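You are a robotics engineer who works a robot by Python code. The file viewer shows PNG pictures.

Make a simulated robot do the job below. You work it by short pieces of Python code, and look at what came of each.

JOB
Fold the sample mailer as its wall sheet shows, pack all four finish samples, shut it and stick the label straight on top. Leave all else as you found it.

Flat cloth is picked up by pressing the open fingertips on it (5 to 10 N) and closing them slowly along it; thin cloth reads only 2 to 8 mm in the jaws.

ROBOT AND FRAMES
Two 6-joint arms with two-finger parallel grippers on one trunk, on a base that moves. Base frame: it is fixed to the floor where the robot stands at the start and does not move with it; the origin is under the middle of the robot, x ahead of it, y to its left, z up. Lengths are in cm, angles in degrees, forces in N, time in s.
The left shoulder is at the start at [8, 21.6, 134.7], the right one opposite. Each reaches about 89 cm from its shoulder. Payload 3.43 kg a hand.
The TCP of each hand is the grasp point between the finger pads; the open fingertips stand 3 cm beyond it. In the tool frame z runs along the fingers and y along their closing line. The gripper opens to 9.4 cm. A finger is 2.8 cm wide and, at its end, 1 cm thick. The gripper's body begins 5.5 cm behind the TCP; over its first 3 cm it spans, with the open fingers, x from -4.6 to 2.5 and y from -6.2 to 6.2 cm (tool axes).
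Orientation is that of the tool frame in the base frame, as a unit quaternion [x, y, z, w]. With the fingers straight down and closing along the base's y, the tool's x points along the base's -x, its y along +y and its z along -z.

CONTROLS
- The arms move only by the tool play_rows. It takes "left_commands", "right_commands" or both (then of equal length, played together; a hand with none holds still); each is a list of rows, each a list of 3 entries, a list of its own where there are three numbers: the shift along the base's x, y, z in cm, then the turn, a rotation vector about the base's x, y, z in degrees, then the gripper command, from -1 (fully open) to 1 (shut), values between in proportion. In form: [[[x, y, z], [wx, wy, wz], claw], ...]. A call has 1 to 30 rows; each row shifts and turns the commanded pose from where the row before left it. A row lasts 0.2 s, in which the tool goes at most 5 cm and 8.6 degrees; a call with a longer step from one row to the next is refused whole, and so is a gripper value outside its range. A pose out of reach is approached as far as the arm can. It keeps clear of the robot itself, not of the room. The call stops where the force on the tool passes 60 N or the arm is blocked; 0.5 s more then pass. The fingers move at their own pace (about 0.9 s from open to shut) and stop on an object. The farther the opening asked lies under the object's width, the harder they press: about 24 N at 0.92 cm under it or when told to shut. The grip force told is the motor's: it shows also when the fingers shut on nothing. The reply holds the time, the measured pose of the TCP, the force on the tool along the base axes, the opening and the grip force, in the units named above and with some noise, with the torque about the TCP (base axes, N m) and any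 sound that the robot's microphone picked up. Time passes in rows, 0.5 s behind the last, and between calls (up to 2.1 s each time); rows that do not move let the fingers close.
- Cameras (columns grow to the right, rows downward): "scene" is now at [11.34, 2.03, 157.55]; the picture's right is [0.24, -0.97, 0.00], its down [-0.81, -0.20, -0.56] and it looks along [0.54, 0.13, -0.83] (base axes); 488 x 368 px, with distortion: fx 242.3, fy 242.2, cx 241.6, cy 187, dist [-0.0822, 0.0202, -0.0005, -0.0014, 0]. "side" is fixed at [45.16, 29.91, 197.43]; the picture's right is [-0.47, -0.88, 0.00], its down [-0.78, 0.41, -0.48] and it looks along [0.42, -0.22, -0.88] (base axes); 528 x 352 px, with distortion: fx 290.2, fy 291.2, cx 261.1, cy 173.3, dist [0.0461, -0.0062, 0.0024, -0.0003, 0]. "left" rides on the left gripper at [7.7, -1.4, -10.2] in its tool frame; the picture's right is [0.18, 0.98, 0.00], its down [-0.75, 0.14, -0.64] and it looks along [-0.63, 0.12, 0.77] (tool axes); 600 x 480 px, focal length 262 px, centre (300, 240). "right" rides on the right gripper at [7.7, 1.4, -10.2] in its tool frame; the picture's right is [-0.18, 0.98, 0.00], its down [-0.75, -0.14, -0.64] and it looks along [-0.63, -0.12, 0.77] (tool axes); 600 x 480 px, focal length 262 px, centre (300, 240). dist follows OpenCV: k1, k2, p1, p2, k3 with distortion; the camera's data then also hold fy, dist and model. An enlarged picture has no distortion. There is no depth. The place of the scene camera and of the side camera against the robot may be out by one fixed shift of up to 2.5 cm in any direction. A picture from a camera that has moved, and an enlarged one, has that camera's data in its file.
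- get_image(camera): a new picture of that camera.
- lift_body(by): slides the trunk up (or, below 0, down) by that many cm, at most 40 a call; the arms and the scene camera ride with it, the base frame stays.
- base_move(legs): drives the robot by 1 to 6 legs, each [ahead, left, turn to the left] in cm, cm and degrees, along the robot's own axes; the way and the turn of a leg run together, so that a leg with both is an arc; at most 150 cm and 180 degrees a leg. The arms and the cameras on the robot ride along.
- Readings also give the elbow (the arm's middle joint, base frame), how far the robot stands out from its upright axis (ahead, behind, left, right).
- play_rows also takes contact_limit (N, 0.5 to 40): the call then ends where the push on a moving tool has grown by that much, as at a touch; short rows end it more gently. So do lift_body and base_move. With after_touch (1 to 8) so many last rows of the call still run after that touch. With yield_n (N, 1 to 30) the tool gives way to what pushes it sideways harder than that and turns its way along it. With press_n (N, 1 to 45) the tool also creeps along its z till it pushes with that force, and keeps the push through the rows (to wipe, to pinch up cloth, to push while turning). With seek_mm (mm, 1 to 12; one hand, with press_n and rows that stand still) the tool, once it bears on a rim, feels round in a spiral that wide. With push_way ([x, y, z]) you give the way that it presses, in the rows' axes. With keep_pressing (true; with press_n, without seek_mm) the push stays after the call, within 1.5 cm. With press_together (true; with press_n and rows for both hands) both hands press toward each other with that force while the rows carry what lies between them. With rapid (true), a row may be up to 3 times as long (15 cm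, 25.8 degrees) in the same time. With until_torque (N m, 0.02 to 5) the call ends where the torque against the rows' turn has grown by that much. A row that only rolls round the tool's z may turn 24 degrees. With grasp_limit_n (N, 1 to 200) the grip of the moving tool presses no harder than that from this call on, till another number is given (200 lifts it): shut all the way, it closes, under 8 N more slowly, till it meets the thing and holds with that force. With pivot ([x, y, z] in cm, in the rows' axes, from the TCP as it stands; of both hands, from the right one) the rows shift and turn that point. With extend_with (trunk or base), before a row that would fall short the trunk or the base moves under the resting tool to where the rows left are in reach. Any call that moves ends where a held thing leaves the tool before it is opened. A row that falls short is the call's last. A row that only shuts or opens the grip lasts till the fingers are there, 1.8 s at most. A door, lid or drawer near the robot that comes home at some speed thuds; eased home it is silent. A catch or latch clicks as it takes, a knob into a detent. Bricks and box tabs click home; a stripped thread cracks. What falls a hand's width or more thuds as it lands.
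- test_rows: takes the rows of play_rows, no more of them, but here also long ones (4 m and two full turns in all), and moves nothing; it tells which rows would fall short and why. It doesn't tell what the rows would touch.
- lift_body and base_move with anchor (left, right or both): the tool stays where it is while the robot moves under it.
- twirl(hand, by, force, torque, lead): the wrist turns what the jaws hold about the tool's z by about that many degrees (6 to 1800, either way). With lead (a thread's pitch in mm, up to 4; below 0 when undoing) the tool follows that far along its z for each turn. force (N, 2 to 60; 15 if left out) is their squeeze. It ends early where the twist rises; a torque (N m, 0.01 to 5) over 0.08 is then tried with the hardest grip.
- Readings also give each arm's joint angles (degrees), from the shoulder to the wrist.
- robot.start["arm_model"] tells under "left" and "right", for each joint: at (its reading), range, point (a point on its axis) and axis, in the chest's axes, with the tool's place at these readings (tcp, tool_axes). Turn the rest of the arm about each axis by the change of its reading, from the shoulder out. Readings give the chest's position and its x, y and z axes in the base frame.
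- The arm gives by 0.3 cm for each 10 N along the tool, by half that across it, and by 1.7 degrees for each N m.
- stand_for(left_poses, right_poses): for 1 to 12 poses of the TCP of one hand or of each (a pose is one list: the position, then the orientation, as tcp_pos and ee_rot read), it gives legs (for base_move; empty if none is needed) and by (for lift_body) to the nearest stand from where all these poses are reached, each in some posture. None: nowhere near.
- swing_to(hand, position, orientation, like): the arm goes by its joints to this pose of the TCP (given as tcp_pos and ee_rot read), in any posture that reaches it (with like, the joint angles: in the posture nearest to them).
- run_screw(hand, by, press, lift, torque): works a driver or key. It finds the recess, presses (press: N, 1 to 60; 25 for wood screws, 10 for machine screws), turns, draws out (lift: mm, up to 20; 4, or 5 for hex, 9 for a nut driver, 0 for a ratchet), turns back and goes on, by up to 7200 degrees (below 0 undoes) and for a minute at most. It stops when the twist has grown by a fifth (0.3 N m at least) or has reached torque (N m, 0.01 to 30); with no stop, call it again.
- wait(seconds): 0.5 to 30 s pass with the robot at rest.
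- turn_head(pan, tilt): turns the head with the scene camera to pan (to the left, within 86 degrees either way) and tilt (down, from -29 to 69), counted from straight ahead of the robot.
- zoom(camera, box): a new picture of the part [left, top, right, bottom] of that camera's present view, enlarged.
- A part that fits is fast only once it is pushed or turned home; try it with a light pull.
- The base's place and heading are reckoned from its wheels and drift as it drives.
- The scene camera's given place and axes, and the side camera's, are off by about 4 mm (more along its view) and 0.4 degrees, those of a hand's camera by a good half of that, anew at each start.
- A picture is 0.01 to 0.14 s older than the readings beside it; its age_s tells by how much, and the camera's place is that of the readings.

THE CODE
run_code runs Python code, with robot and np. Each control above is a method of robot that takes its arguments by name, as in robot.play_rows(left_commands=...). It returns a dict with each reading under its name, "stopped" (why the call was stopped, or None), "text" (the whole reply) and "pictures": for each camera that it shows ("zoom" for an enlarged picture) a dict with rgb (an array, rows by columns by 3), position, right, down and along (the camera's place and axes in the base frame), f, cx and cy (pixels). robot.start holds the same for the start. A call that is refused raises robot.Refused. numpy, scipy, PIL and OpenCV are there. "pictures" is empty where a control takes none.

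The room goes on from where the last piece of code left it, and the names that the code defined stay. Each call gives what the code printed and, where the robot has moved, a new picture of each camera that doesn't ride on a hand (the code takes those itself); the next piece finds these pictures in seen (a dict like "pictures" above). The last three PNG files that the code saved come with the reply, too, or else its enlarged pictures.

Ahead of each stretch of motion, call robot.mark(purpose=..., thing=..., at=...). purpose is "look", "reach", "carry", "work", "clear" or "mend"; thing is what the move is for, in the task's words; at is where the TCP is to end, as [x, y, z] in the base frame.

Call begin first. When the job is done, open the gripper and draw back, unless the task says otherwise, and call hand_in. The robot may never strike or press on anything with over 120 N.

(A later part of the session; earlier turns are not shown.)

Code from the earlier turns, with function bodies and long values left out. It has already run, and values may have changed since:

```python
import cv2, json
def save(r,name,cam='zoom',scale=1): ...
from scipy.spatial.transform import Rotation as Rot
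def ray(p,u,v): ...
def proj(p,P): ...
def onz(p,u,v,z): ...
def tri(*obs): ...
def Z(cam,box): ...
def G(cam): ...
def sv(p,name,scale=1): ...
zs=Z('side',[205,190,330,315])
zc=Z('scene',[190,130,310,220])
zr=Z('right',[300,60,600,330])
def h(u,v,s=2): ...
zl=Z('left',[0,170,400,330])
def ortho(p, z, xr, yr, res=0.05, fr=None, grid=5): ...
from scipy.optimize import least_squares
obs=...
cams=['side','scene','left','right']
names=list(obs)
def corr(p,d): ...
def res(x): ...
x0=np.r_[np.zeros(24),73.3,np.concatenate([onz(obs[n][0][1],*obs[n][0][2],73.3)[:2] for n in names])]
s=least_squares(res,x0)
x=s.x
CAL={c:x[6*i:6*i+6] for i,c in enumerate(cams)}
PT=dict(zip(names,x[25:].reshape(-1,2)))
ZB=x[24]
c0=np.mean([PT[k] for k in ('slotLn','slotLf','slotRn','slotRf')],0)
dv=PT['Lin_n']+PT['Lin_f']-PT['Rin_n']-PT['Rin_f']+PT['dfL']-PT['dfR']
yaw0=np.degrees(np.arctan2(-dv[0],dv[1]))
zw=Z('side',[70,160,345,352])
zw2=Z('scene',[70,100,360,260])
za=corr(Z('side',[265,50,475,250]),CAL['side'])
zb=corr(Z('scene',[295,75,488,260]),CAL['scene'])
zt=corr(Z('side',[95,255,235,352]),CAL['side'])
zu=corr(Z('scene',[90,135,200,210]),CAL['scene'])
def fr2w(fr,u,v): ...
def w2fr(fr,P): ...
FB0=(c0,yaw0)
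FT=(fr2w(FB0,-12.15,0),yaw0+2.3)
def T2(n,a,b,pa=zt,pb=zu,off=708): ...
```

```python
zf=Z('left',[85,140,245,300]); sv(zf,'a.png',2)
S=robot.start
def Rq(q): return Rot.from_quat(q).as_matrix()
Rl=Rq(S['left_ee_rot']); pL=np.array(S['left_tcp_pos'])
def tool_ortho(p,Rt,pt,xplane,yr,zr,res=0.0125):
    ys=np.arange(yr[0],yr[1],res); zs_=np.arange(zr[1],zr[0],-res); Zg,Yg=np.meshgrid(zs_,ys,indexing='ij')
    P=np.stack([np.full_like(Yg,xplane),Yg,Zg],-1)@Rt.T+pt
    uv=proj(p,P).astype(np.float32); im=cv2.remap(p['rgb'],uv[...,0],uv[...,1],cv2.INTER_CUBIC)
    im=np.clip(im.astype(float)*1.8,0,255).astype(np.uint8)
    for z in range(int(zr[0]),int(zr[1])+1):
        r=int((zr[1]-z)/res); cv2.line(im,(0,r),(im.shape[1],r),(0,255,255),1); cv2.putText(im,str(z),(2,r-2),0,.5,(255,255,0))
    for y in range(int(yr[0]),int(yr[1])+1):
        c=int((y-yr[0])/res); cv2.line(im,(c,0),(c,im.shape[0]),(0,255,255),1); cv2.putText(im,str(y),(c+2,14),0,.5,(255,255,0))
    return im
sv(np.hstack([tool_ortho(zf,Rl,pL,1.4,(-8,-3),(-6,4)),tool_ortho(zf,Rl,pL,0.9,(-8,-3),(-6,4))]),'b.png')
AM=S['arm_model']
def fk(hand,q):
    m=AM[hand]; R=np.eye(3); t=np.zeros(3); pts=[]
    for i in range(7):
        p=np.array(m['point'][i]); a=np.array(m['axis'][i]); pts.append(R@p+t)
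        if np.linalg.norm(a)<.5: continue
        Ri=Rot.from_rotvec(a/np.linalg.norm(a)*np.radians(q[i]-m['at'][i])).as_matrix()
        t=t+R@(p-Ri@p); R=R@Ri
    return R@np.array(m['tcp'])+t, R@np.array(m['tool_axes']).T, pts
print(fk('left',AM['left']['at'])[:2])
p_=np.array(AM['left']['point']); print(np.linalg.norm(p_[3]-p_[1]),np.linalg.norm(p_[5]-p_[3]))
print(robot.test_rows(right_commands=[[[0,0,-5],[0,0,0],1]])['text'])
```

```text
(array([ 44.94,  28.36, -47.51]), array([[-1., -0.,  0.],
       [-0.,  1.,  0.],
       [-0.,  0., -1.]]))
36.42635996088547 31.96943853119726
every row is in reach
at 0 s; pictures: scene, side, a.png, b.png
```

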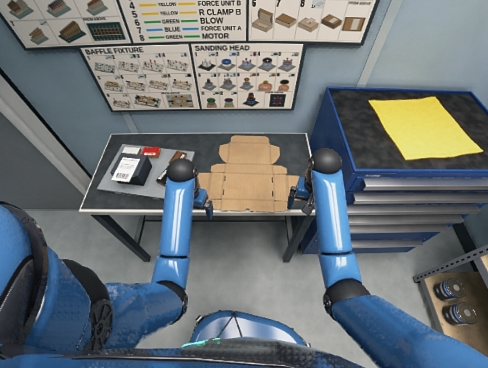

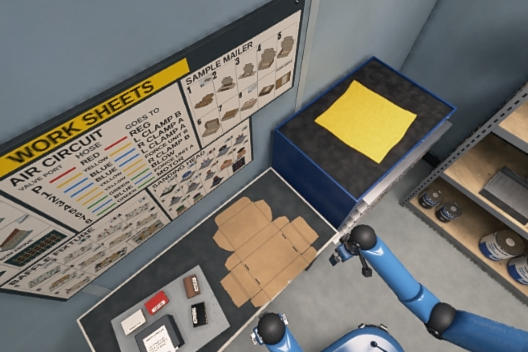

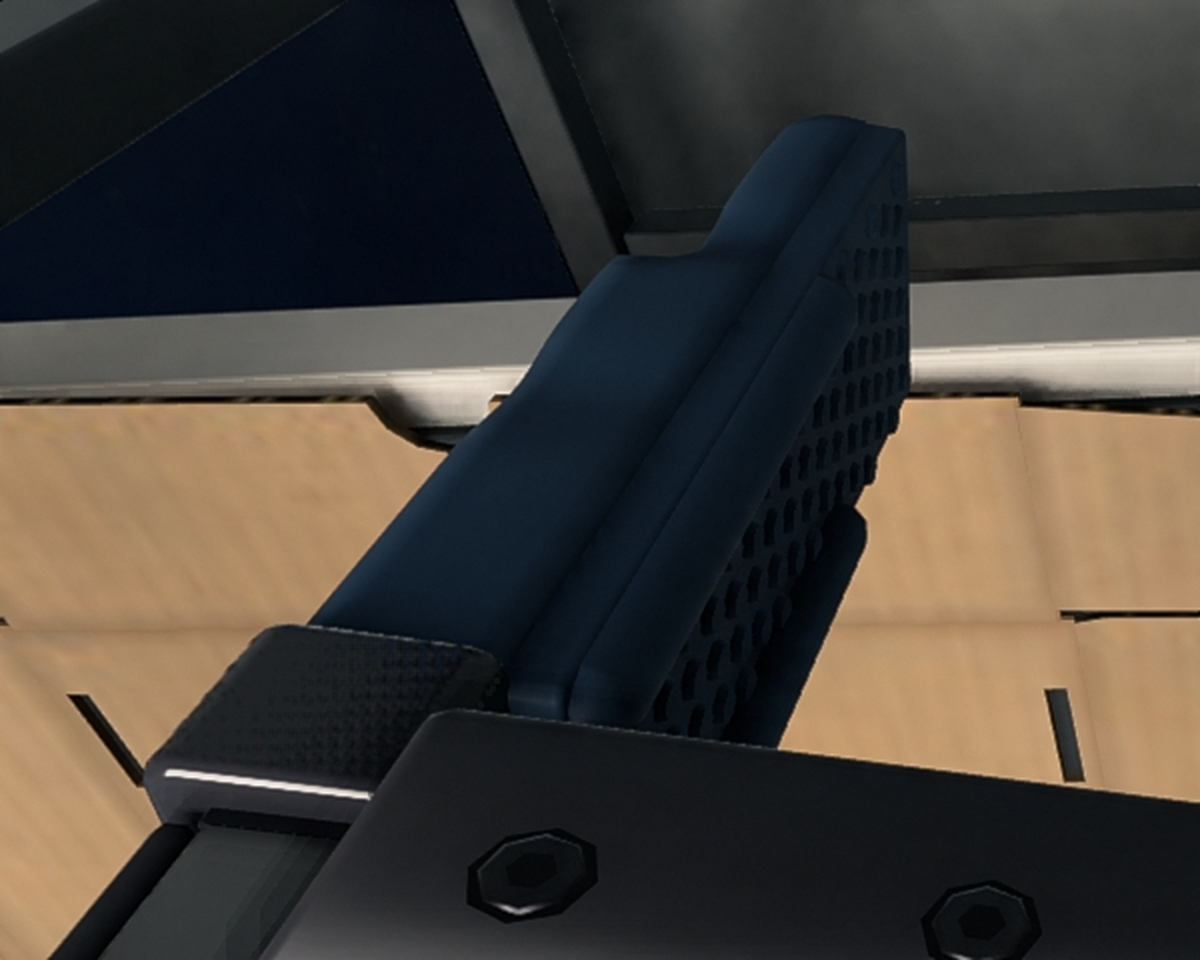

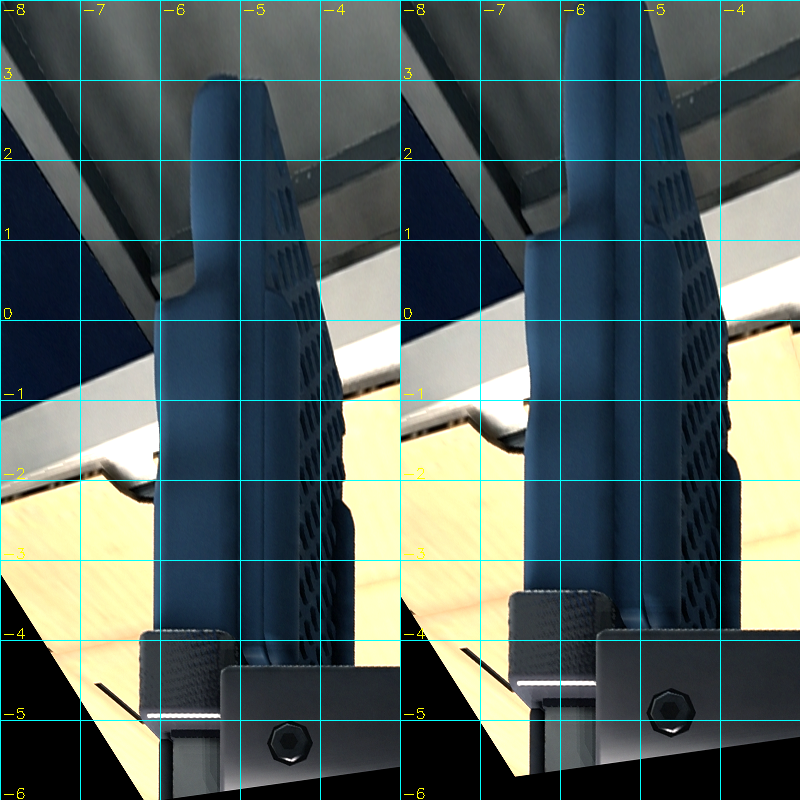

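```python
from scipy.spatial.transform import Slerp
ZT=73.1
ST=dict(robot.start)
def upd(r):
    global ST
    ST={**ST,**{k:v for k,v in r.items() if k!='pictures'}}; return r
def Rz(a): return Rot.from_euler('z',a,degrees=True).as_matrix()
def Rx(a): return Rot.from_euler('x',a,degrees=True).as_matrix()
def Ry(a): return Rot.from_euler('y',a,degrees=True).as_matrix()
RD=np.diag([-1.,1,-1])
def ori(lu=0,lv=0,spin=0):
    # table-frame orientation: hand leans (lu toward +u, lv toward +v) deg; spin about vertical first
    return Rot.from_rotvec(np.radians([-lv,lu,0])).as_matrix()@Rz(spin)@RD
def t2w(p): return np.r_[fr2w(FT,p[0],p[1]),p[2]]
def w2t(p): return w2fr(FT,np.asarray(p,float))
def pose(hand):
    return w2t(ST[hand+'_tcp_pos']), Rz(-FT[1])@Rq(ST[hand+'_ee_rot'])
def tip(hand):
    p,R=pose(hand); return p+3*R[:,2]
def force(hand): return Rz(-FT[1])@np.array(ST[hand+'_force'])
def at(pt,R,off=(0,0,3)): return np.asarray(pt,float)-R@np.asarray(off,float)   # TCP so that tool point off is at pt
def chest_now():
    return w2t(ST['chest position']), Rz(-FT[1])@np.array(ST['chest axes']).T
def ik(hand,p,R,q0=None,ch=None):
    cp,cR=ch if ch is not None else chest_now()
    pc=cR.T@(p-cp); Rc=cR.T@R
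    q=np.array(q0 if q0 is not None else ST[hand+'_joint angles'],float); idx=[0,1,3,4,5,6]
    def f(x):
        qq=np.zeros(7); qq[idx]=x; a,B,_=fk(hand,qq); return np.r_[a-pc,20*Rot.from_matrix(B@Rc.T).as_rotvec()]
    s=least_squares(f,q[idx],method='lm'); q[idx]=s.x
    rg=np.array(AM[hand]['range']); mg=min(min(q[i]-rg[i,0],rg[i,1]-q[i]) for i in idx)
    pts=[cR@x+cp for x in fk(hand,q)[2]]
    return q,np.linalg.norm(s.fun),mg,pts
def parts(hand,w):
    s=-1 if hand=='left' else 1; P={}
    for n,g in (('a',1),('b',-1)):
        P['tip'+n]=([0,g*(w/2+.5),1.65],[1.4,.5,1.35]); P['fin'+n]=([0,g*(w/2+.75),-2.6],[1.4,.75,2.9])
    P['body']=([-1.05,0,-7],[3.55,max(5.0,w/2+1.55),1.5]); P['hous']=([-1.05,0,-10.7],[3.55,5.0,2.3])
    P['cam']=([8.6,s*1.55,-11.3],[2.0,1.9,2.0]); P['stalk']=([5.5,s*1,-13],[2.5,1,1.3])
    return P
def sd_box(Q,c,hh):
    d=np.abs(Q-c)-hh; return np.linalg.norm(np.maximum(d,0),axis=1)+np.minimum(d.max(1),0)
def sd_cap(Q,a,b,r):
    t=np.clip((Q-a)@(b-a)/((b-a)@(b-a)),0,1); return np.linalg.norm(Q-a-t[:,None]*(b-a),axis=1)-r
def dist(hand,p,R,w,Q,arm=None):
    L=(Q-p)@R; D={n:sd_box(L,np.array(c),np.array(hh)).min() for n,(c,hh) in parts(hand,w).items()}
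    D['wrist']=min(sd_cap(L,np.array([0,0,-15.]),np.array([0,0,-20.5]),4.0).min(),(np.linalg.norm(L-[0,0,-20.5],axis=1)-4.8).min())
    if arm is not None: D['fore']=sd_cap(Q,arm[3],arm[5],4.8).min()
    return D
def boxpts(c,hh,st=.6):
    ax=[np.linspace(-x,x,max(2,int(2*x/st)+1)) for x in hh]; G_=np.stack(np.meshgrid(*ax,indexing='ij'),-1).reshape(-1,3)
    return G_[(np.abs(np.abs(G_)-hh)<1e-6).any(1)]+c
_sp=np.random.RandomState(0).randn(400,3); _sp/=np.linalg.norm(_sp,axis=1)[:,None]
def cloud(hand,p,R,w,arm=None):
    L=np.vstack([boxpts(np.array(c),np.array(hh)) for c,hh in parts(hand,w).values()]+[_sp*4.8+[0,0,-20.5],_sp*4+[0,0,-16]])
    Q=L@R.T+p
    if arm is not None: Q=np.vstack([Q]+[_sp[:150]*4.8+arm[3]+(arm[5]-arm[3])*t for t in np.linspace(0,1,9)])
    return Q
def obox(c,hh,yaw,st=.6): return boxpts(np.zeros(3),np.array(hh,float),st)@Rz(yaw).T+c
ENV={'table':obox([22,20,ZT-1.2],[22,50,1.2],0,.7),'cab':np.vstack([obox([25.6,-45,80],[22.8,10,16.7],0,1),obox([1,-50,78],[2,10.2,14.5],0,1)]),
 'tray':obox([19.6,43.8,74.15],[13,18.1,1.05],-8.7),'disp':obox([16.6,48.7,79],[5.6,6,3.9],-8.7),'label':obox([13.6,49.3,83],[6,3.9,.05],-8.7),
 'wal':obox([24.7,30.8,76.1],[3.8,2.4,.9],-21),'gloss':obox([15,34.5,76.1],[3.8,2.4,.9],-29),'satin':obox([28.7,43.8,76.1],[2.4,3.8,.9],-2),'primer':obox([28.7,53.3,76.1],[2.4,3.8,.9],-5)}
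# blank model: panels as outlines in flat coords (left half mirrored)
def chain(A):
    I=(np.eye(3),np.zeros(3))
    def hg(T,pt,ax,a):
        R=Rot.from_rotvec(np.radians(a)*np.array(ax,float)).as_matrix(); pt=np.array(pt,float); return (T[0]@R,T[0]@(pt-R@pt)+T[1])
    g=lambda k:A.get(k,0)
    T={'base':I}; T['front']=hg(I,[-6.7,0,0],[0,1,0],g('front')); T['back']=hg(I,[6.75,0,0],[0,-1,0],g('back'))
    T['lid']=hg(T['back'],[12.15,0,0],[0,-1,0],g('lid')); T['tuck']=hg(T['lid'],[25.25,0,0],[0,-1,0],g('tuck'))
    for n,s in (('L',1),('R',-1)):
        T['ef'+n]=hg(T['front'],[0,s*10.65,0],[s,0,0],g('ef'+n)); T['eb'+n]=hg(T['back'],[0,s*10.65,0],[s,0,0],g('eb'+n))
        T['df'+n]=hg(T['lid'],[0,s*9.85,0],[s,0,0],g('df'+n)); T['o'+n]=hg(I,[0,s*11,0],[s,0,0],g('o'+n))
        T['s'+n]=hg(T['o'+n],[0,s*16.4,0],[s,0,0],g('s'+n)); T['i'+n]=hg(T['s'+n],[0,s*17.05,0],[s,0,0],g('i'+n))
    return T
OUT={'base':[(-6.7,-11),(6.75,-11),(6.75,11),(-6.7,11)],'front':[(-6.7,-10.65),(-6.7,10.65),(-12,10.65),(-12,1.1),(-11,0),(-12,-1.1),(-12,-10.65)],
 'back':[(6.75,-10.65),(12.15,-10.65),(12.15,10.65),(6.75,10.65)],'lid':[(12.15,-9.85),(25.25,-9.85),(25.25,9.85),(12.15,9.85)],
 'tuck':[(25.25,-9.35),(28,-9.35),(29.4,-8.7),(30,-7.3),(30,7.3),(29.4,8.7),(28,9.35),(25.25,9.35)]}
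for n,s in (('L',1),('R',-1)):
    e=[(7.1,10.65),(7.1,16.5),(7.55,16.95),(10.25,16.95),(11.6,14.5),(11.9,10.65)]
    OUT['eb'+n]=[(a,s*b) for a,b in e]; OUT['ef'+n]=[(-a+.05,s*b) for a,b in e]
    OUT['df'+n]=[(a,s*b) for a,b in [(12.35,9.85),(12.8,11.1),(13.8,12.1),(15.5,13.2),(18,14.25),(23,14.25),(24.5,9.85)]]
    OUT['o'+n]=[(a,s*b) for a,b in [(-6.8,11),(6.8,11),(6.8,16.4),(-6.8,16.4)]]
    OUT['s'+n]=[(a,s*b) for a,b in [(-6.45,16.4),(6.45,16.4),(6.45,17.05),(-6.45,17.05)]]
    OUT['i'+n]=[(a,s*b) for a,b in [(-6.45,17.05),(6.45,17.05),(6.1,22.15),(4.8,22.15),(4.7,22.5),(2.4,22.5),(2.3,22.15),(-2.3,22.15),(-2.4,22.5),(-4.7,22.5),(-4.8,22.15),(-6.1,22.15)]]
def _fill(o):
    o=np.array(o,float); E=np.vstack([np.linspace(a,b,max(2,int(np.linalg.norm(b-a)/.25))) for a,b in zip(o,np.roll(o,-1,0))])
    g=np.stack(np.meshgrid(np.arange(o[:,0].min(),o[:,0].max(),.4),np.arange(o[:,1].min(),o[:,1].max(),.4)),-1).reshape(-1,2)
    g=g[[cv2.pointPolygonTest(o.astype(np.float32),(float(a),float(b)),False)>0 for a,b in g]]
    Q=np.vstack([E,g]); return np.c_[Q,np.zeros(len(Q))]
FILL={k:_fill(o) for k,o in OUT.items()}
def bframe(A):
    R=Rz(A.get('yaw',0)); t=np.array([A['u'],A['v'],ZT+.1+A.get('dz',0)])
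    if A.get('tilt',0):
        Q=Ry(-A['tilt']); e=np.array([0,0,ZT]); R=Q@R; t=Q@(t-e)+e
    return R,t
def bpt(A,panel,P):
    R,t=bframe(A); T=chain(A)[panel]; P=np.asarray(P,float); return (P@T[0].T+T[1])@R.T+t
def bcloud(A):
    R,t=bframe(A); T=chain(A); return {k:(FILL[k]@T[k][0].T+T[k][1])@R.T+t for k in FILL}
def overlay(p,A,scale=2,col=(0,255,0)):
    im=cv2.resize(p['rgb'],None,fx=scale,fy=scale,interpolation=cv2.INTER_CUBIC)
    for k,o in OUT.items():
        P=bpt(A,k,np.c_[np.array(o,float),np.zeros(len(o))]); W=np.array([t2w(x) for x in P])
        if (((W-p['position'])@p['along'])<1).any(): continue
        uv=(proj(p,W)+.5)*scale-.5; cv2.polylines(im,[np.round(uv*16).astype(np.int32)],True,col,1,cv2.LINE_AA,4)
    return im
def chk(hand,p,R,w,A=None,other=None,ch=None,q0=None,thr=1.0,tag=''):
    q,e,mg,arm=ik(hand,p,R,q0,ch); out=[]
    obs=dict(ENV)
    if A is not None: obs.update(bcloud(A))
    if other is not None: obs['other']=other
    for n,Q in obs.items():
        D=dist(hand,p,R,w,Q,arm); s=[f'{k}{v:.1f}' for k,v in D.items() if v<(thr+1.5 if n in('other','cab') else thr)]
        if s: out.append(n+':'+','.join(s))
    print(tag,hand,'q',np.round(q[[0,1,3,4,5,6]]).astype(int),'err%.1f mg%.0f'%(e,mg),' | '.join(out)); return q,arm
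A=dict(u=12.15,v=0,yaw=-2.3)
sv(overlay(corr(zs,CAL['side']),A),'a.png')
print(chest_now(),pose('left'),pose('right'))
```

```text
(array([-57.03,   0.82, 134.62]), array([[ 0.97,  0.23,  0.  ],
       [-0.23,  0.97, -0.  ],
       [-0.  ,  0.  ,  1.  ]])) (array([-6.64, 18.05, 87.22]), array([[-0.97,  0.23,  0.  ],
       [ 0.23,  0.97, -0.  ],
       [-0.  ,  0.  , -1.  ]])) (array([ -7.45, -18.44,  91.69]), array([[-0.97,  0.24,  0.  ],
       [ 0.24,  0.97, -0.  ],
       [-0.  ,  0.  , -1.  ]]))
at 0 s; pictures: a.png
```

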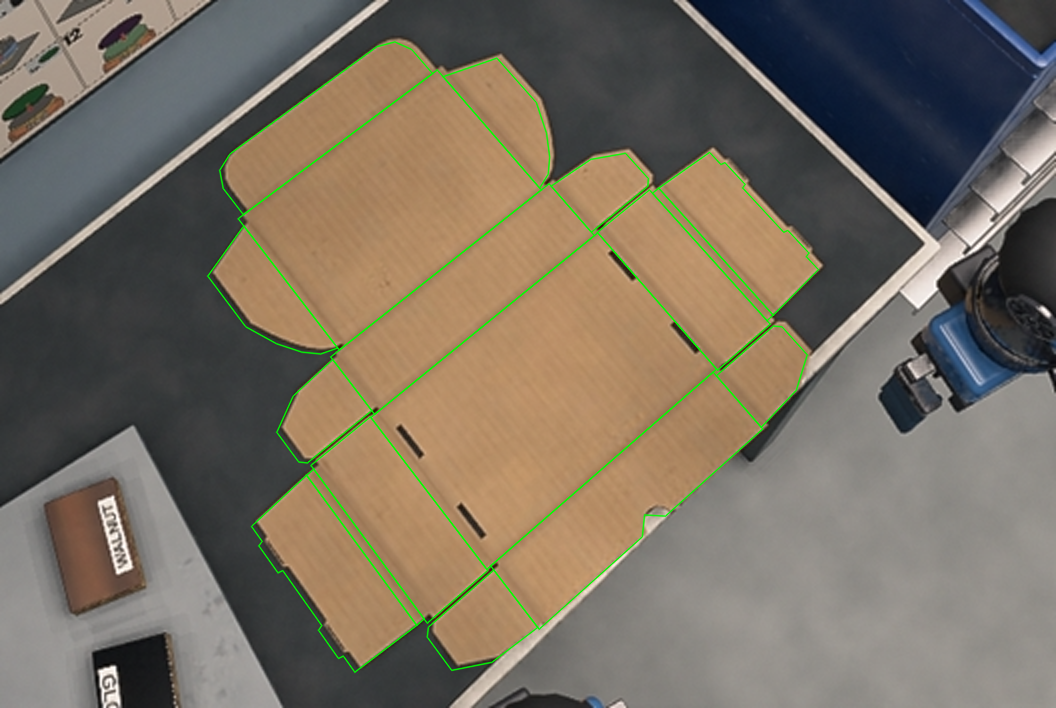

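```python
A0=dict(u=12.14,v=-0.49,yaw=-2.3)
for ch in [(np.array([-49,0,128.]),np.eye(3))]:
    print(ch[0])
    Rh=ori(-40,0,-2.3); 
    pc=bpt(A0,'base',[-5.7,-4,.08]); qh,_=chk('right',at(pc,Rh,(1.4,0,3)),Rh,5,A0,ch=ch,tag='hold0')
    A1=dict(u=3.5,v=0.5,yaw=0,tilt=14); Rh=ori(-40)
    pc=bpt(A1,'base',[-5.7,-4,.08]); print(pc); ph=at(pc,Rh,(1.4,0,3)); qh,arm=chk('right',ph,Rh,5,A1,ch=ch,tag='seesaw')
    oc=cloud('right',ph,Rh,5,arm)
    Rl_=ori(0,42)
    for t in ([17.5,17,82],[17.5,16.5,74.5],[17.5,11.5,74.5]): chk('left',at(t,Rl_),Rl_,0,A1,oc,ch=ch,tag='under')
    A2=dict(u=3.5,v=0.5,yaw=0); pc=bpt(A2,'base',[.5,-4,.08]); ph=at(pc,Rh,(1.4,0,3)); qh,arm=chk('right',ph,Rh,5,{**A2,'back':130},ch=ch,tag='hold1'); oc=cloud('right',ph,Rh,5,arm)
    for th,lu,lv in ((25,0,45),(60,0,45),(90,0,45),(110,0,45),(130,0,45)):
        Ab={**A2,'back':th}; t=bpt(Ab,'lid',[14.2,10,-1.5]); Rl_=ori(lu,lv); chk('left',at(t,Rl_),Rl_,0,Ab,oc,ch=ch,tag='back%d'%th)
    Rh=ori(-8); ph=at(pc,Rh,(1.4,0,3)); A3={**A2,'back':90}; qh,arm=chk('right',ph,Rh,5,{**A3,'front':125},ch=ch,tag='hold2'); oc=cloud('right',ph,Rh,5,arm)
    for th,lu,lv in ((0,-50,10),(45,-45,10),(90,-30,10),(125,-25,10)):
        Ab={**A3,'front':th}; t=bpt(Ab,'front',[-10.8,7,-.2]); Rl_=ori(lu,lv); chk('left',at(t,Rl_,(-1.4,0,3)),Rl_,0,Ab,oc,ch=ch,tag='front%d'%th)
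    A4={**A3,'front':90,'efL':90,'ebL':90}
    for th,lu,lv in ((0,-40,20),(45,-35,25),(90,-5,15)):
        Ab={**A4,'oL':th}; t=bpt(Ab,'iL',[-5,20,-.2]); Rl_=ori(lu,lv); chk('left',at(t,Rl_,(-1.4,-1,3)),Rl_,0,Ab,oc,ch=ch,tag='side%d'%th)
    Rl_=ori(0,0); chk('left',at([3.5,11,86],Rl_),Rl_,9.4,A4,oc,ch=ch,tag='high')
```

```text
[-49.   0. 128.]
hold0 right q [-27   3  94 -20 -62  34] err0.0 mg53 table:tipa0.3,tipb0.2 | base:tipa0.2,tipb0.1 | front:tipa0.8,tipb0.8
[-2.18 -3.5  72.74]
seesaw right q [-36  -8 105 -25 -65  40] err0.0 mg42 base:tipa0.2,tipb0.2 | front:tipa0.9,tipb0.9
under left q [ 11  45  43  41 -95 -10] err0.0 mg20 
under left q [ 10  53  12  42 -77 -24] err0.8 mg10 table:tipa0.7
under left q [  5  53  12  43 -74 -21] err0.4 mg10 table:tipa0.7 | dfL:fina0.5,tipb0.2,finb-0.7
hold1 right q [-30   0  97 -21 -63  34] err0.0 mg50 table:tipa0.3,tipb0.3 | base:tipa0.1,tipb0.1 | lid:body-1.3,hous-1.3,wrist0.9 | tuck:hous-1.3,wrist-0.7,fore0.7 | dfR:body0.8,hous0.8
back25 left q [  5  52  12  46 -75 -22] err0.6 mg10 lid:tipa0.8,tipb-0.1 | dfL:tipa-0.4,fina-0.7,tipb-0.5,finb-0.1
back60 left q [  6  38  47  45 -91  -7] err0.0 mg24 back:tipa1.0 | lid:tipa0.3,tipb-0.2,finb1.0 | dfL:tipa-0.4,fina-0.7,tipb-0.4,finb-0.7,body-0.4
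back90 left q [  6  30  65  45 -98  -1] err0.0 mg17 lid:tipa0.2,tipb0.1 | dfL:tipa0.1,fina0.1,tipb0.1,finb0.1,body-0.7
back110 left q [   6   25   73   46 -100    1] err0.0 mg15 lid:tipa0.2,tipb0.2 | dfL:tipa0.1,fina0.5,tipb0.2,finb0.8
back130 left q [   7   20   79   46 -101    2] err0.0 mg14 lid:tipa0.4,tipb0.5 | dfL:tipa0.1,fina1.0,tipb0.5
hold2 right q [-23  18  82  -3 -93  22] err0.0 mg22 table:tipa0.2,tipb0.2 | base:tipa0.1,tipb0.1
front0 left q [-35 -27 110 -30 -39  51] err0.0 mg37 front:tipa-0.4,tipb-0.4
front45 left q [-31 -25 117 -18 -49  37] err0.0 mg30 front:tipa0.2,tipb0.1
front90 left q [-22 -14 119  -2 -74  22] err0.0 mg28 front:tipa0.2,tipb0.2
front125 left q [-19  -7 114   1 -80  19] err0.0 mg33 front:tipa0.1,tipb0.2
side0 left q [ 17 -17 107  34 -59 -26] err0.0 mg40 iL:tipa-0.4,tipb-0.4
side45 left q [ 14 -15 117  33 -75 -15] err0.0 mg30 iL:tipa0.6,fina0.7,tipb-0.2,finb0.4
side90 left q [  -4    5  114   16 -112   11] err0.0 mg3 iL:tipb0.2,finb0.6
high left q [ -13   22  100    0 -122   13] err0.0 mg-7
at 0 s; pictures: none, as the robot has not moved
```

```python
def show(r=None):
    if r is not None and r.get('stopped'): print('STOPPED',r['stopped'])
    for hd in ('left','right'):
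        p,R=pose(hd); d=-R[:,2]
        print(hd,'tcp',p,'tip',tip(hd),'lean',np.degrees([np.arctan2(d[0],d[2]),np.arctan2(d[1],d[2])]).round(1),'F',force(hd),'T',Rz(-FT[1])@np.array(ST[hd+'_wrist_torque']),'w',ST[hd+'_width'],'g',ST[hd+'_grip_force'],'q',ST[hd+'_joint angles'])
    print('chest',chest_now()[0],'t',ST['clock'])
    if r is not None:
        for l in r['text'].split('\n'):
            if not any(l.startswith(k) for k in ('left_','right_','trunk','robot x','stands','chest','head','clock')): print('>>',l)
def mark(purpose,thing,p): robot.mark(purpose=purpose,thing=thing,at=[round(float(x),1) for x in t2w(p)])
mark('reach','sample mailer',[7.7,-7.2,88])
r=upd(robot.base_move(legs=[[12.0,0.6,13.3]]))
r2=upd(robot.lift_body(by=-3.5))
show(r); print(r2['text'])
```

```text
left tcp [-0.45 28.49 83.71] tip [-0.45 28.49 80.71] lean [-0. -0.] F [ 0.22 -0.36  0.6 ] T [ 0.01 -0.03  0.02] w 9.36 g 0.1 q [10.4, 5.0, 0.0, 107.6, 0.0, -112.6, -10.4]
right tcp [ 7.23 -7.15 88.21] tip [ 7.23 -7.15 85.21] lean [-0. -0.] F [-0.42  0.41  0.  ] T [-0.01 -0.01  0.01] w 9.39 g 0.0 q [-17.7, 21.2, 0.0, 93.7, 0.0, -114.9, 17.7]
chest [-45.47   0.17 131.16] t 2.9
clock: 2.9
left_tcp_pos: [48.51, 40.03, 83.71]
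left_ee_rot: [-0.118, 0.993, 0.0, 0.0]
left_force: [0.3, -0.3, 0.6]
left_wrist_torque: [0.02, -0.03, 0.02]
left_width: 9.36
left_grip_force: 0.1
left_joint angles: [10.4, 5.0, 0.0, 107.6, 0.0, -112.6, -10.4]
left_elbow: [20.26, 27.62, 95.4]
right_tcp_pos: [64.31, 7.17, 88.21]
right_ee_rot: [-0.118, 0.993, 0.0, 0.0]
right_force: [-0.5, 0.3, 0.0]
right_wrist_torque: [-0.01, -0.01, 0.01]
right_width: 9.39
right_grip_force: 0.0
right_joint angles: [-17.7, 21.2, 0.0, 93.7, 0.0, -114.9, 17.7]
right_elbow: [38.22, -8.54, 98.75]
trunk travel left (down, up): [-64.4, 19.6]
robot x, y, heading: [11.78, 2.18, 13.7]
stands out: [57.6, 40.3, 34.9, 33.8]
chest position: [11.36, 1.96, 131.16]
chest axes: [[0.9724, 0.2335, 0.0002], [-0.2335, 0.9724, 0.0], [-0.0002, -0.0001, 1.0]]
head pan, tilt: [13.7, 56.2]
at 3 s; pictures: scene, side
```

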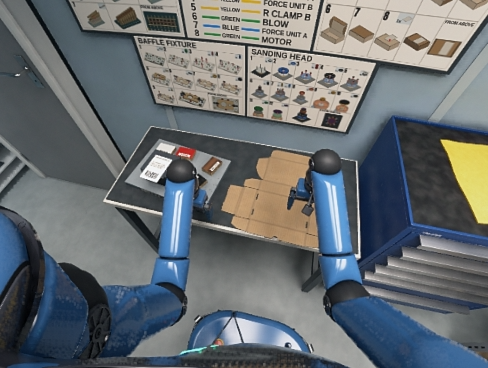

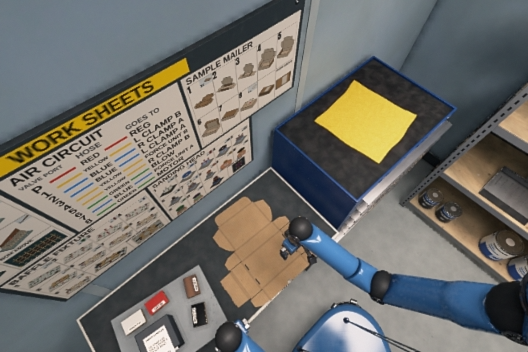

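```python
def cam(name,box=None):
    p=Z(name,box) if box is not None else G(name)
    if name=='side': return corr(p,CAL['side'])
    if name=='scene':
        R=Rz(ST['robot x, y, heading'][2]-0.2); return corr(p,np.r_[CAL['scene'][:3],R@CAL['scene'][3:]])
    return p
pr=cam('right'); pl=cam('left'); pc_=cam('scene',[205,140,345,255])
sv(overlay(pr,A0),'a.png'); sv(overlay(pl,A0),'b.png'); sv(overlay(pc_,A0),'c.png')
```

```text
at 3 s; pictures: a.png, b.png, c.png
```

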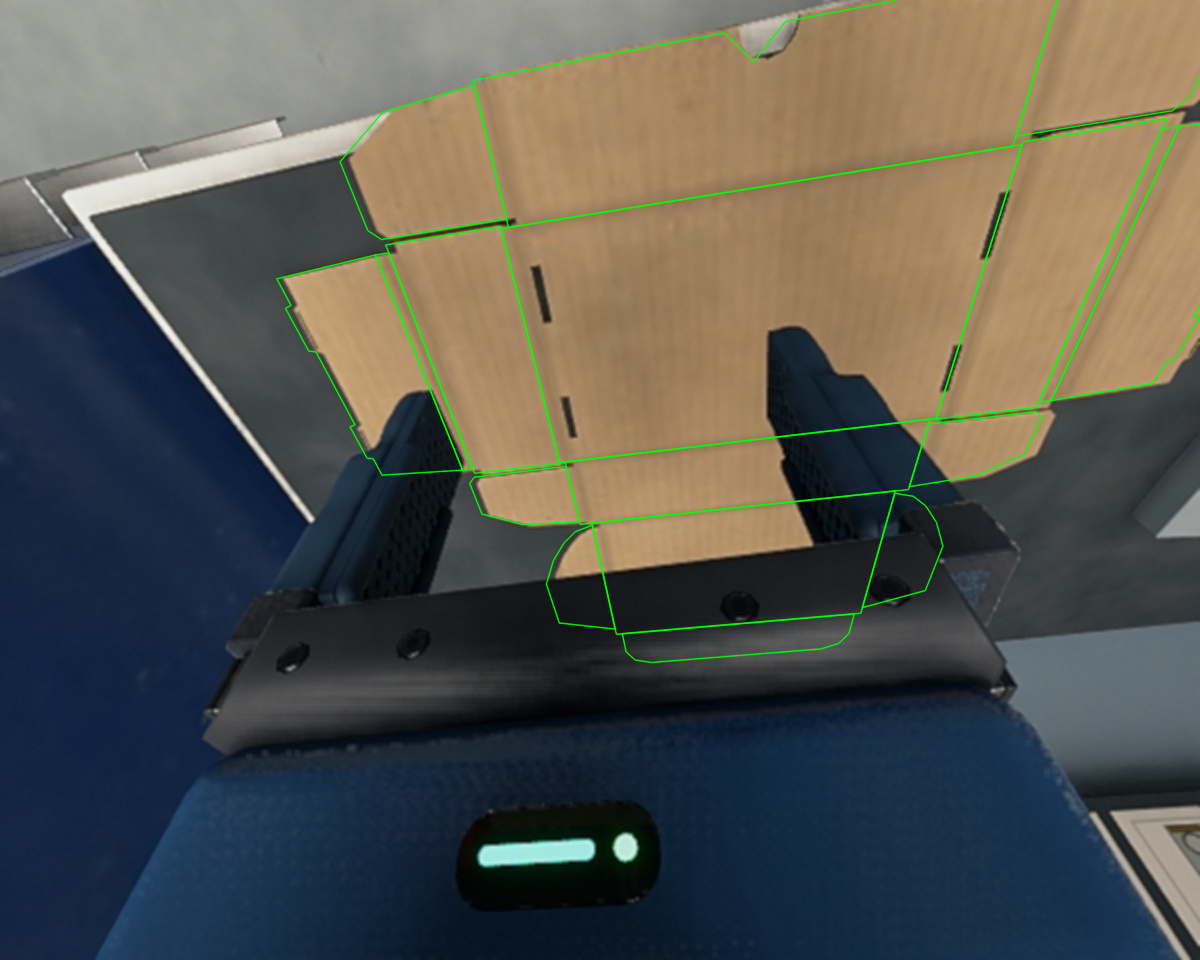

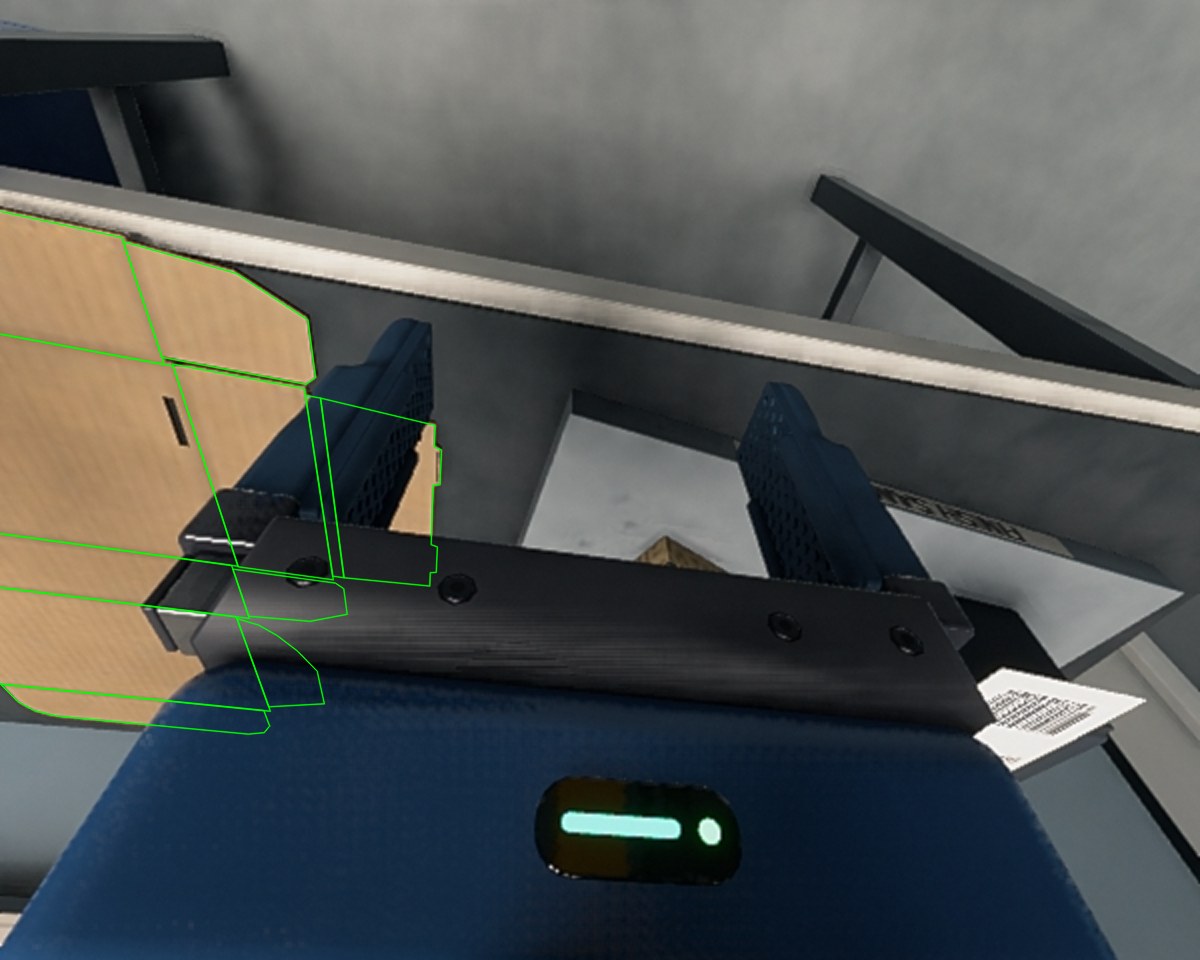

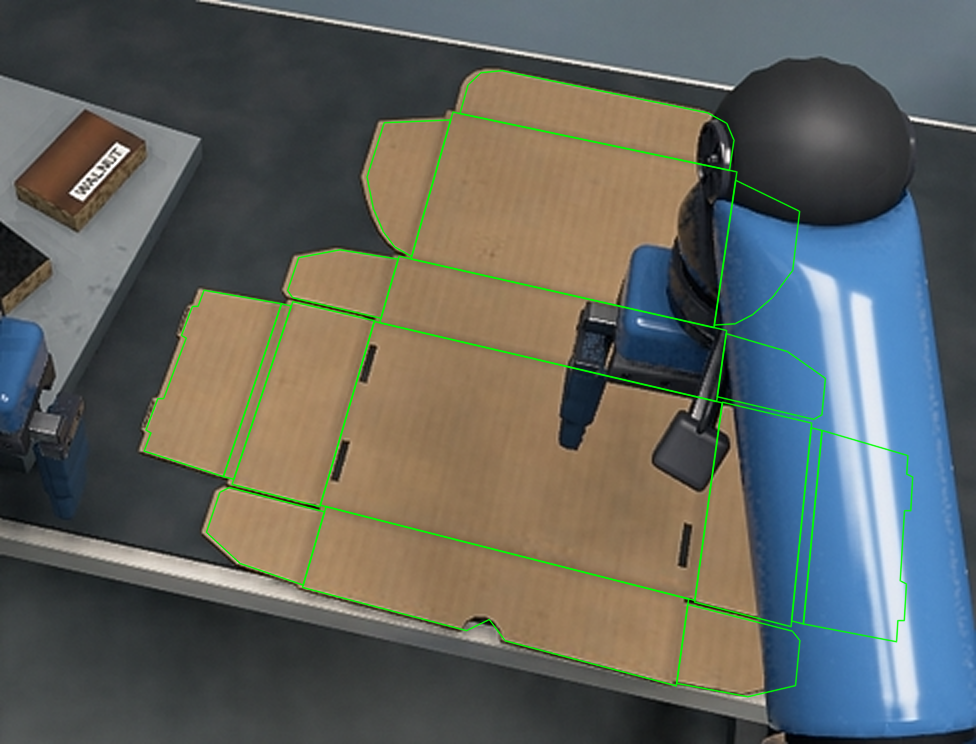

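```python
CMD={}; GW={'left':9.4,'right':9.4}
def sync(hd): CMD[hd]=pose(hd)
sync('left'); sync('right')
def gc(w): return float(np.clip(1-2*w/9.4,-1,1))
def dense(hd,wps,ds=3.0,dr=7.5):
    # wps: (tcp,R,w[,ds]) ; returns poses row by row along the polyline
    p,R=CMD[hd]; w=GW[hd]; out=[]
    for wp in wps:
        p1,R1,w1=np.array(wp[0],float),wp[1],wp[2]; d=wp[3] if len(wp)>3 else ds
        rv=Rot.from_matrix(R1@R.T).as_rotvec()
        n=max(1,int(np.ceil(max(np.linalg.norm(p1-p)/d,np.degrees(np.linalg.norm(rv))/dr)-1e-6)))
        for i in range(1,n+1): out.append((p+(p1-p)*i/n,Rot.from_rotvec(rv*i/n).as_matrix()@R,w+(w1-w)*i/n))
        p,R,w=p1,R1,w1
    return out
def stretch(hd,P,n):
    P=[(*CMD[hd],GW[hd])]+P; m=len(P)-1; out=[]
    for i in range(1,n+1):
        t=i*m/n; k=min(int(t),m-1); f=t-k; a,b=P[k],P[k+1]
        out.append((a[0]+(b[0]-a[0])*f,Rot.from_rotvec(Rot.from_matrix(b[1]@a[1].T).as_rotvec()*f).as_matrix()@a[1],a[2]+(b[2]-a[2])*f))
    return out
def torows(hd,P):
    p,R=CMD[hd]; W=Rz(FT[1]); rows=[]
    for p1,R1,w in P:
        rows.append([[float(x) for x in W@(p1-p)],[float(x) for x in W@np.degrees(Rot.from_matrix(R1@R.T).as_rotvec())],gc(w)]); p,R=p1,R1
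    return rows
LOG=[]
def go(left=None,right=None,ds=3.0,dr=7.5,quiet=False,**kw):
    P={hd:dense(hd,w,ds,dr) for hd,w in (('left',left),('right',right)) if w is not None}
    n=max(len(x) for x in P.values()); P={hd:(x if len(x)==n else stretch(hd,x,n)) for hd,x in P.items()}
    for i in range(0,n,30):
        r=upd(robot.play_rows(**{hd+'_commands':torows(hd,x[i:i+30]) for hd,x in P.items()},**kw)); LOG.append(r['text'])
        for hd,x in P.items():
            l=x[i:i+30][-1]; CMD[hd]=(l[0],l[1]); GW[hd]=l[2]
            if r['stopped'] or 'press_n' in kw or 'yield_n' in kw: sync(hd)
        if r['stopped']: break
    if not quiet:
        show(r)
        for hd in P: print(hd,'meas-cmd',pose(hd)[0]-CMD[hd][0],np.degrees(Rot.from_matrix(pose(hd)[1]@CMD[hd][1].T).as_rotvec()))
    return r
def pre(hd,wps,A=None,other=None,ds=3.0,dr=7.5,thr=1.0,every=1):
    q=None
    for i,(p,R,w) in enumerate(dense(hd,wps,ds,dr)):
        if i%every==0: q,_=chk(hd,p,R,w,A,other,q0=q,thr=thr,tag=str(i))
def hcloud(hd):
    p,R=pose(hd); return cloud(hd,p,R,ST[hd+'_width'],ik(hd,p,R)[3])
EDGE=(1.4,0,3)
A0=dict(u=12.14,v=-0.3,yaw=-2.3)
Rh=ori(-50)
pc=bpt(A0,'base',[-6.0,-3.5,.08]); print(pc)
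wr=[(at(pc+[0,0,4],Rh,EDGE),Rh,5),(at(pc+[0,0,1.0],Rh,EDGE),Rh,5,1.5)]
Rl_=ori(-10,42)
wl=[(at([18.5,18.5,82],Rl_),Rl_,0)]
pre('right',wr,A0); pre('left',wl,A0)
```

```text
[ 6.   -3.56 73.28]
0 right q [ -19   17   98   -2 -108   19] err0.0 mg7 
1 right q [ -21   12  101   -5 -100   20] err0.0 mg15 
2 right q [-24   8 104  -8 -92  22] err0.0 mg23 
3 right q [-26   3 105 -12 -82  25] err0.0 mg33 
4 right q [-29   0 105 -17 -73  29] err0.0 mg42 
5 right q [-31  -4 103 -23 -63  35] err0.0 mg44 
6 right q [-34  -6 100 -32 -54  43] err0.0 mg47 
7 right q [-34  -6  97 -33 -52  45] err0.0 mg50 
8 right q [-34  -6  94 -34 -50  47] err0.0 mg53 
0 left q [  11    9  103    7 -111   -9] err0.0 mg4 
1 left q [  12   12   98   13 -109   -8] err0.0 mg6 
2 left q [  13   15   92   19 -107   -7] err0.0 mg8 
3 left q [  13   19   86   25 -103   -7] err0.0 mg12 
4 left q [  13   22   79   31 -100   -7] err0.0 mg15 
5 left q [ 13  26  70  37 -95  -9] err0.0 mg20 
6 left q [ 13  31  60  43 -91 -12] err0.0 mg24
at 3 s; pictures: none, as the robot has not moved
```

```python
mark('reach','sample mailer',at(pc,Rh,EDGE))
go(left=wl,right=wr)
r=go(right=[(at(pc+[0,0,-0.8],Rh,EDGE),Rh,5)],ds=0.15,contact_limit=7)
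p,R=pose('right'); print('edge',p+R@EDGE)
sv(overlay(cam('right'),A0),'a.png')
```

```text
left tcp [17.91 20.62 84.25] tip [18.38 18.64 82.05] lean [-12.3  42.2] F [-0.53 -0.08  0.2 ] T [ 0.   -0.04 -0.01] w 0.01 g 19.1 q [13.5, 30.8, 0.0, 60.7, 43.0, -91.1, -12.7]
right tcp [ 4.45 -3.67 77.34] tip [ 6.74 -3.67 75.4 ] lean [-49.8  -0.2] F [ 0.03 -0.73  1.  ] T [ 0.03  0.   -0.01] w 4.97 g 0.0 q [-34.0, -5.5, 0.0, 94.6, -33.8, -49.8, 46.8]
chest [-45.49   0.17 131.16] t 5.3
>> left joints allow a turn about the tool's z of: [160.0, -180.0]
>> right joints allow a turn about the tool's z of: [120.0, -220.0]
left meas-cmd [-0.12  0.13  0.06] [ 0.27 -0.26 -0.19]
right meas-cmd [-0.15 -0.12  0.06] [0.14 0.21 0.09]
STOPPED stopped in row 7 (right hand): the force on the tool changed by as much as was asked; the commanded pose now lies on the row's line, as far along as the tool got
left tcp [18.   20.73 84.12] tip [18.48 18.75 81.92] lean [-12.3  42.2] F [ 0.05 -0.22  0.3 ] T [-0.   -0.01  0.03] w 0.01 g 18.7 q [13.5, 30.8, 0.0, 60.8, 43.0, -91.1, -12.6]
right tcp [ 4.63 -3.5  76.91] tip [ 6.93 -3.49 74.99] lean [-50.3  -0.3] F [-0.41 -0.42  1.7 ] T [-0.01 -0.03  0.  ] w 4.97 g 0.0 q [-34.2, -5.6, 0.0, 93.7, -34.9, -48.8, 48.0]
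chest [-45.44   0.18 131.15] t 7.2
>> right joints allow a turn about the tool's z of: [120.0, -220.0]
>> stopped in row 7 (right hand): the force on the tool changed by as much as was asked; the commanded pose now lies on the row's line, as far along as the tool got
right meas-cmd [0. 0. 0.] [0. 0. 0.]
edge [ 6.04 -3.49 73.92]
at 7 s; pictures: scene, side, a.png
```

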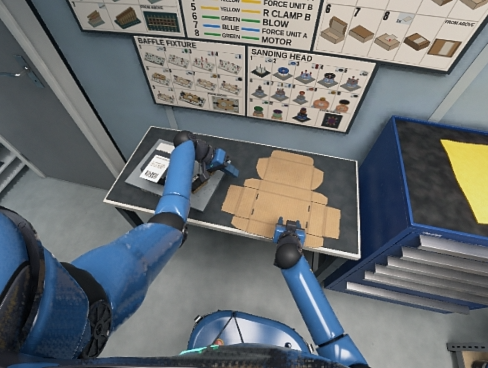

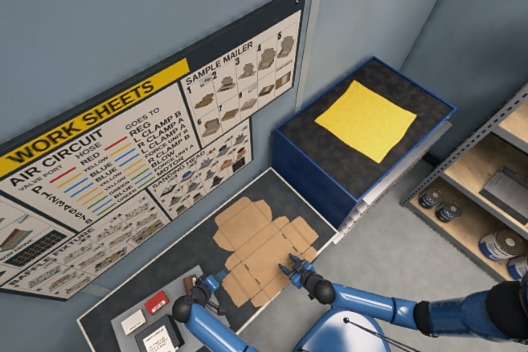

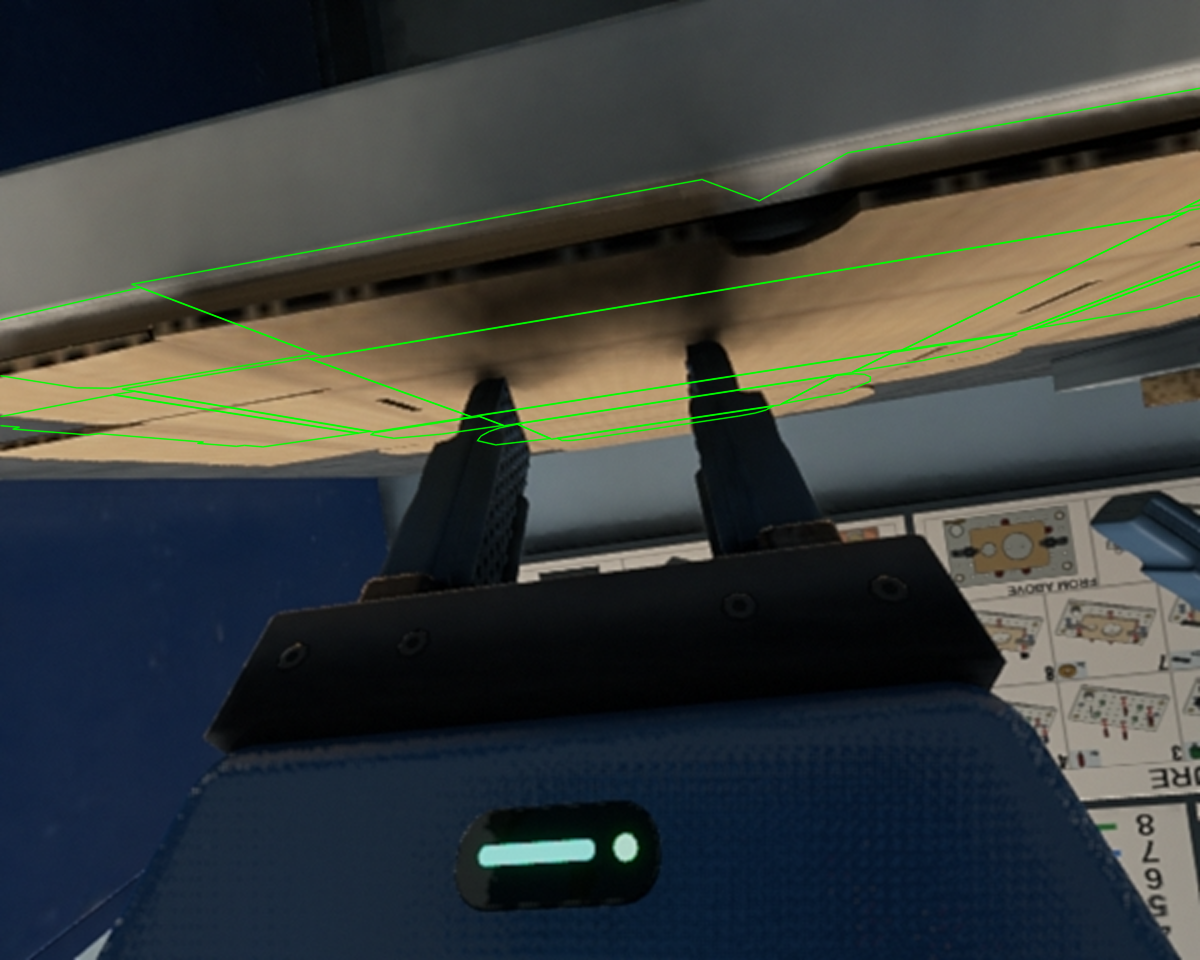

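```python
pr2=cam('right'); ST2=dict(ST)
zr2=cam('right',[330,40,600,240]); zr3=cam('right',[40,110,310,270]); sv(zr2,'a.png',2); sv(zr3,'b.png',2); sv(pr,'c.png',2)
```

```text
at 7 s; pictures: a.png, b.png, c.png
```

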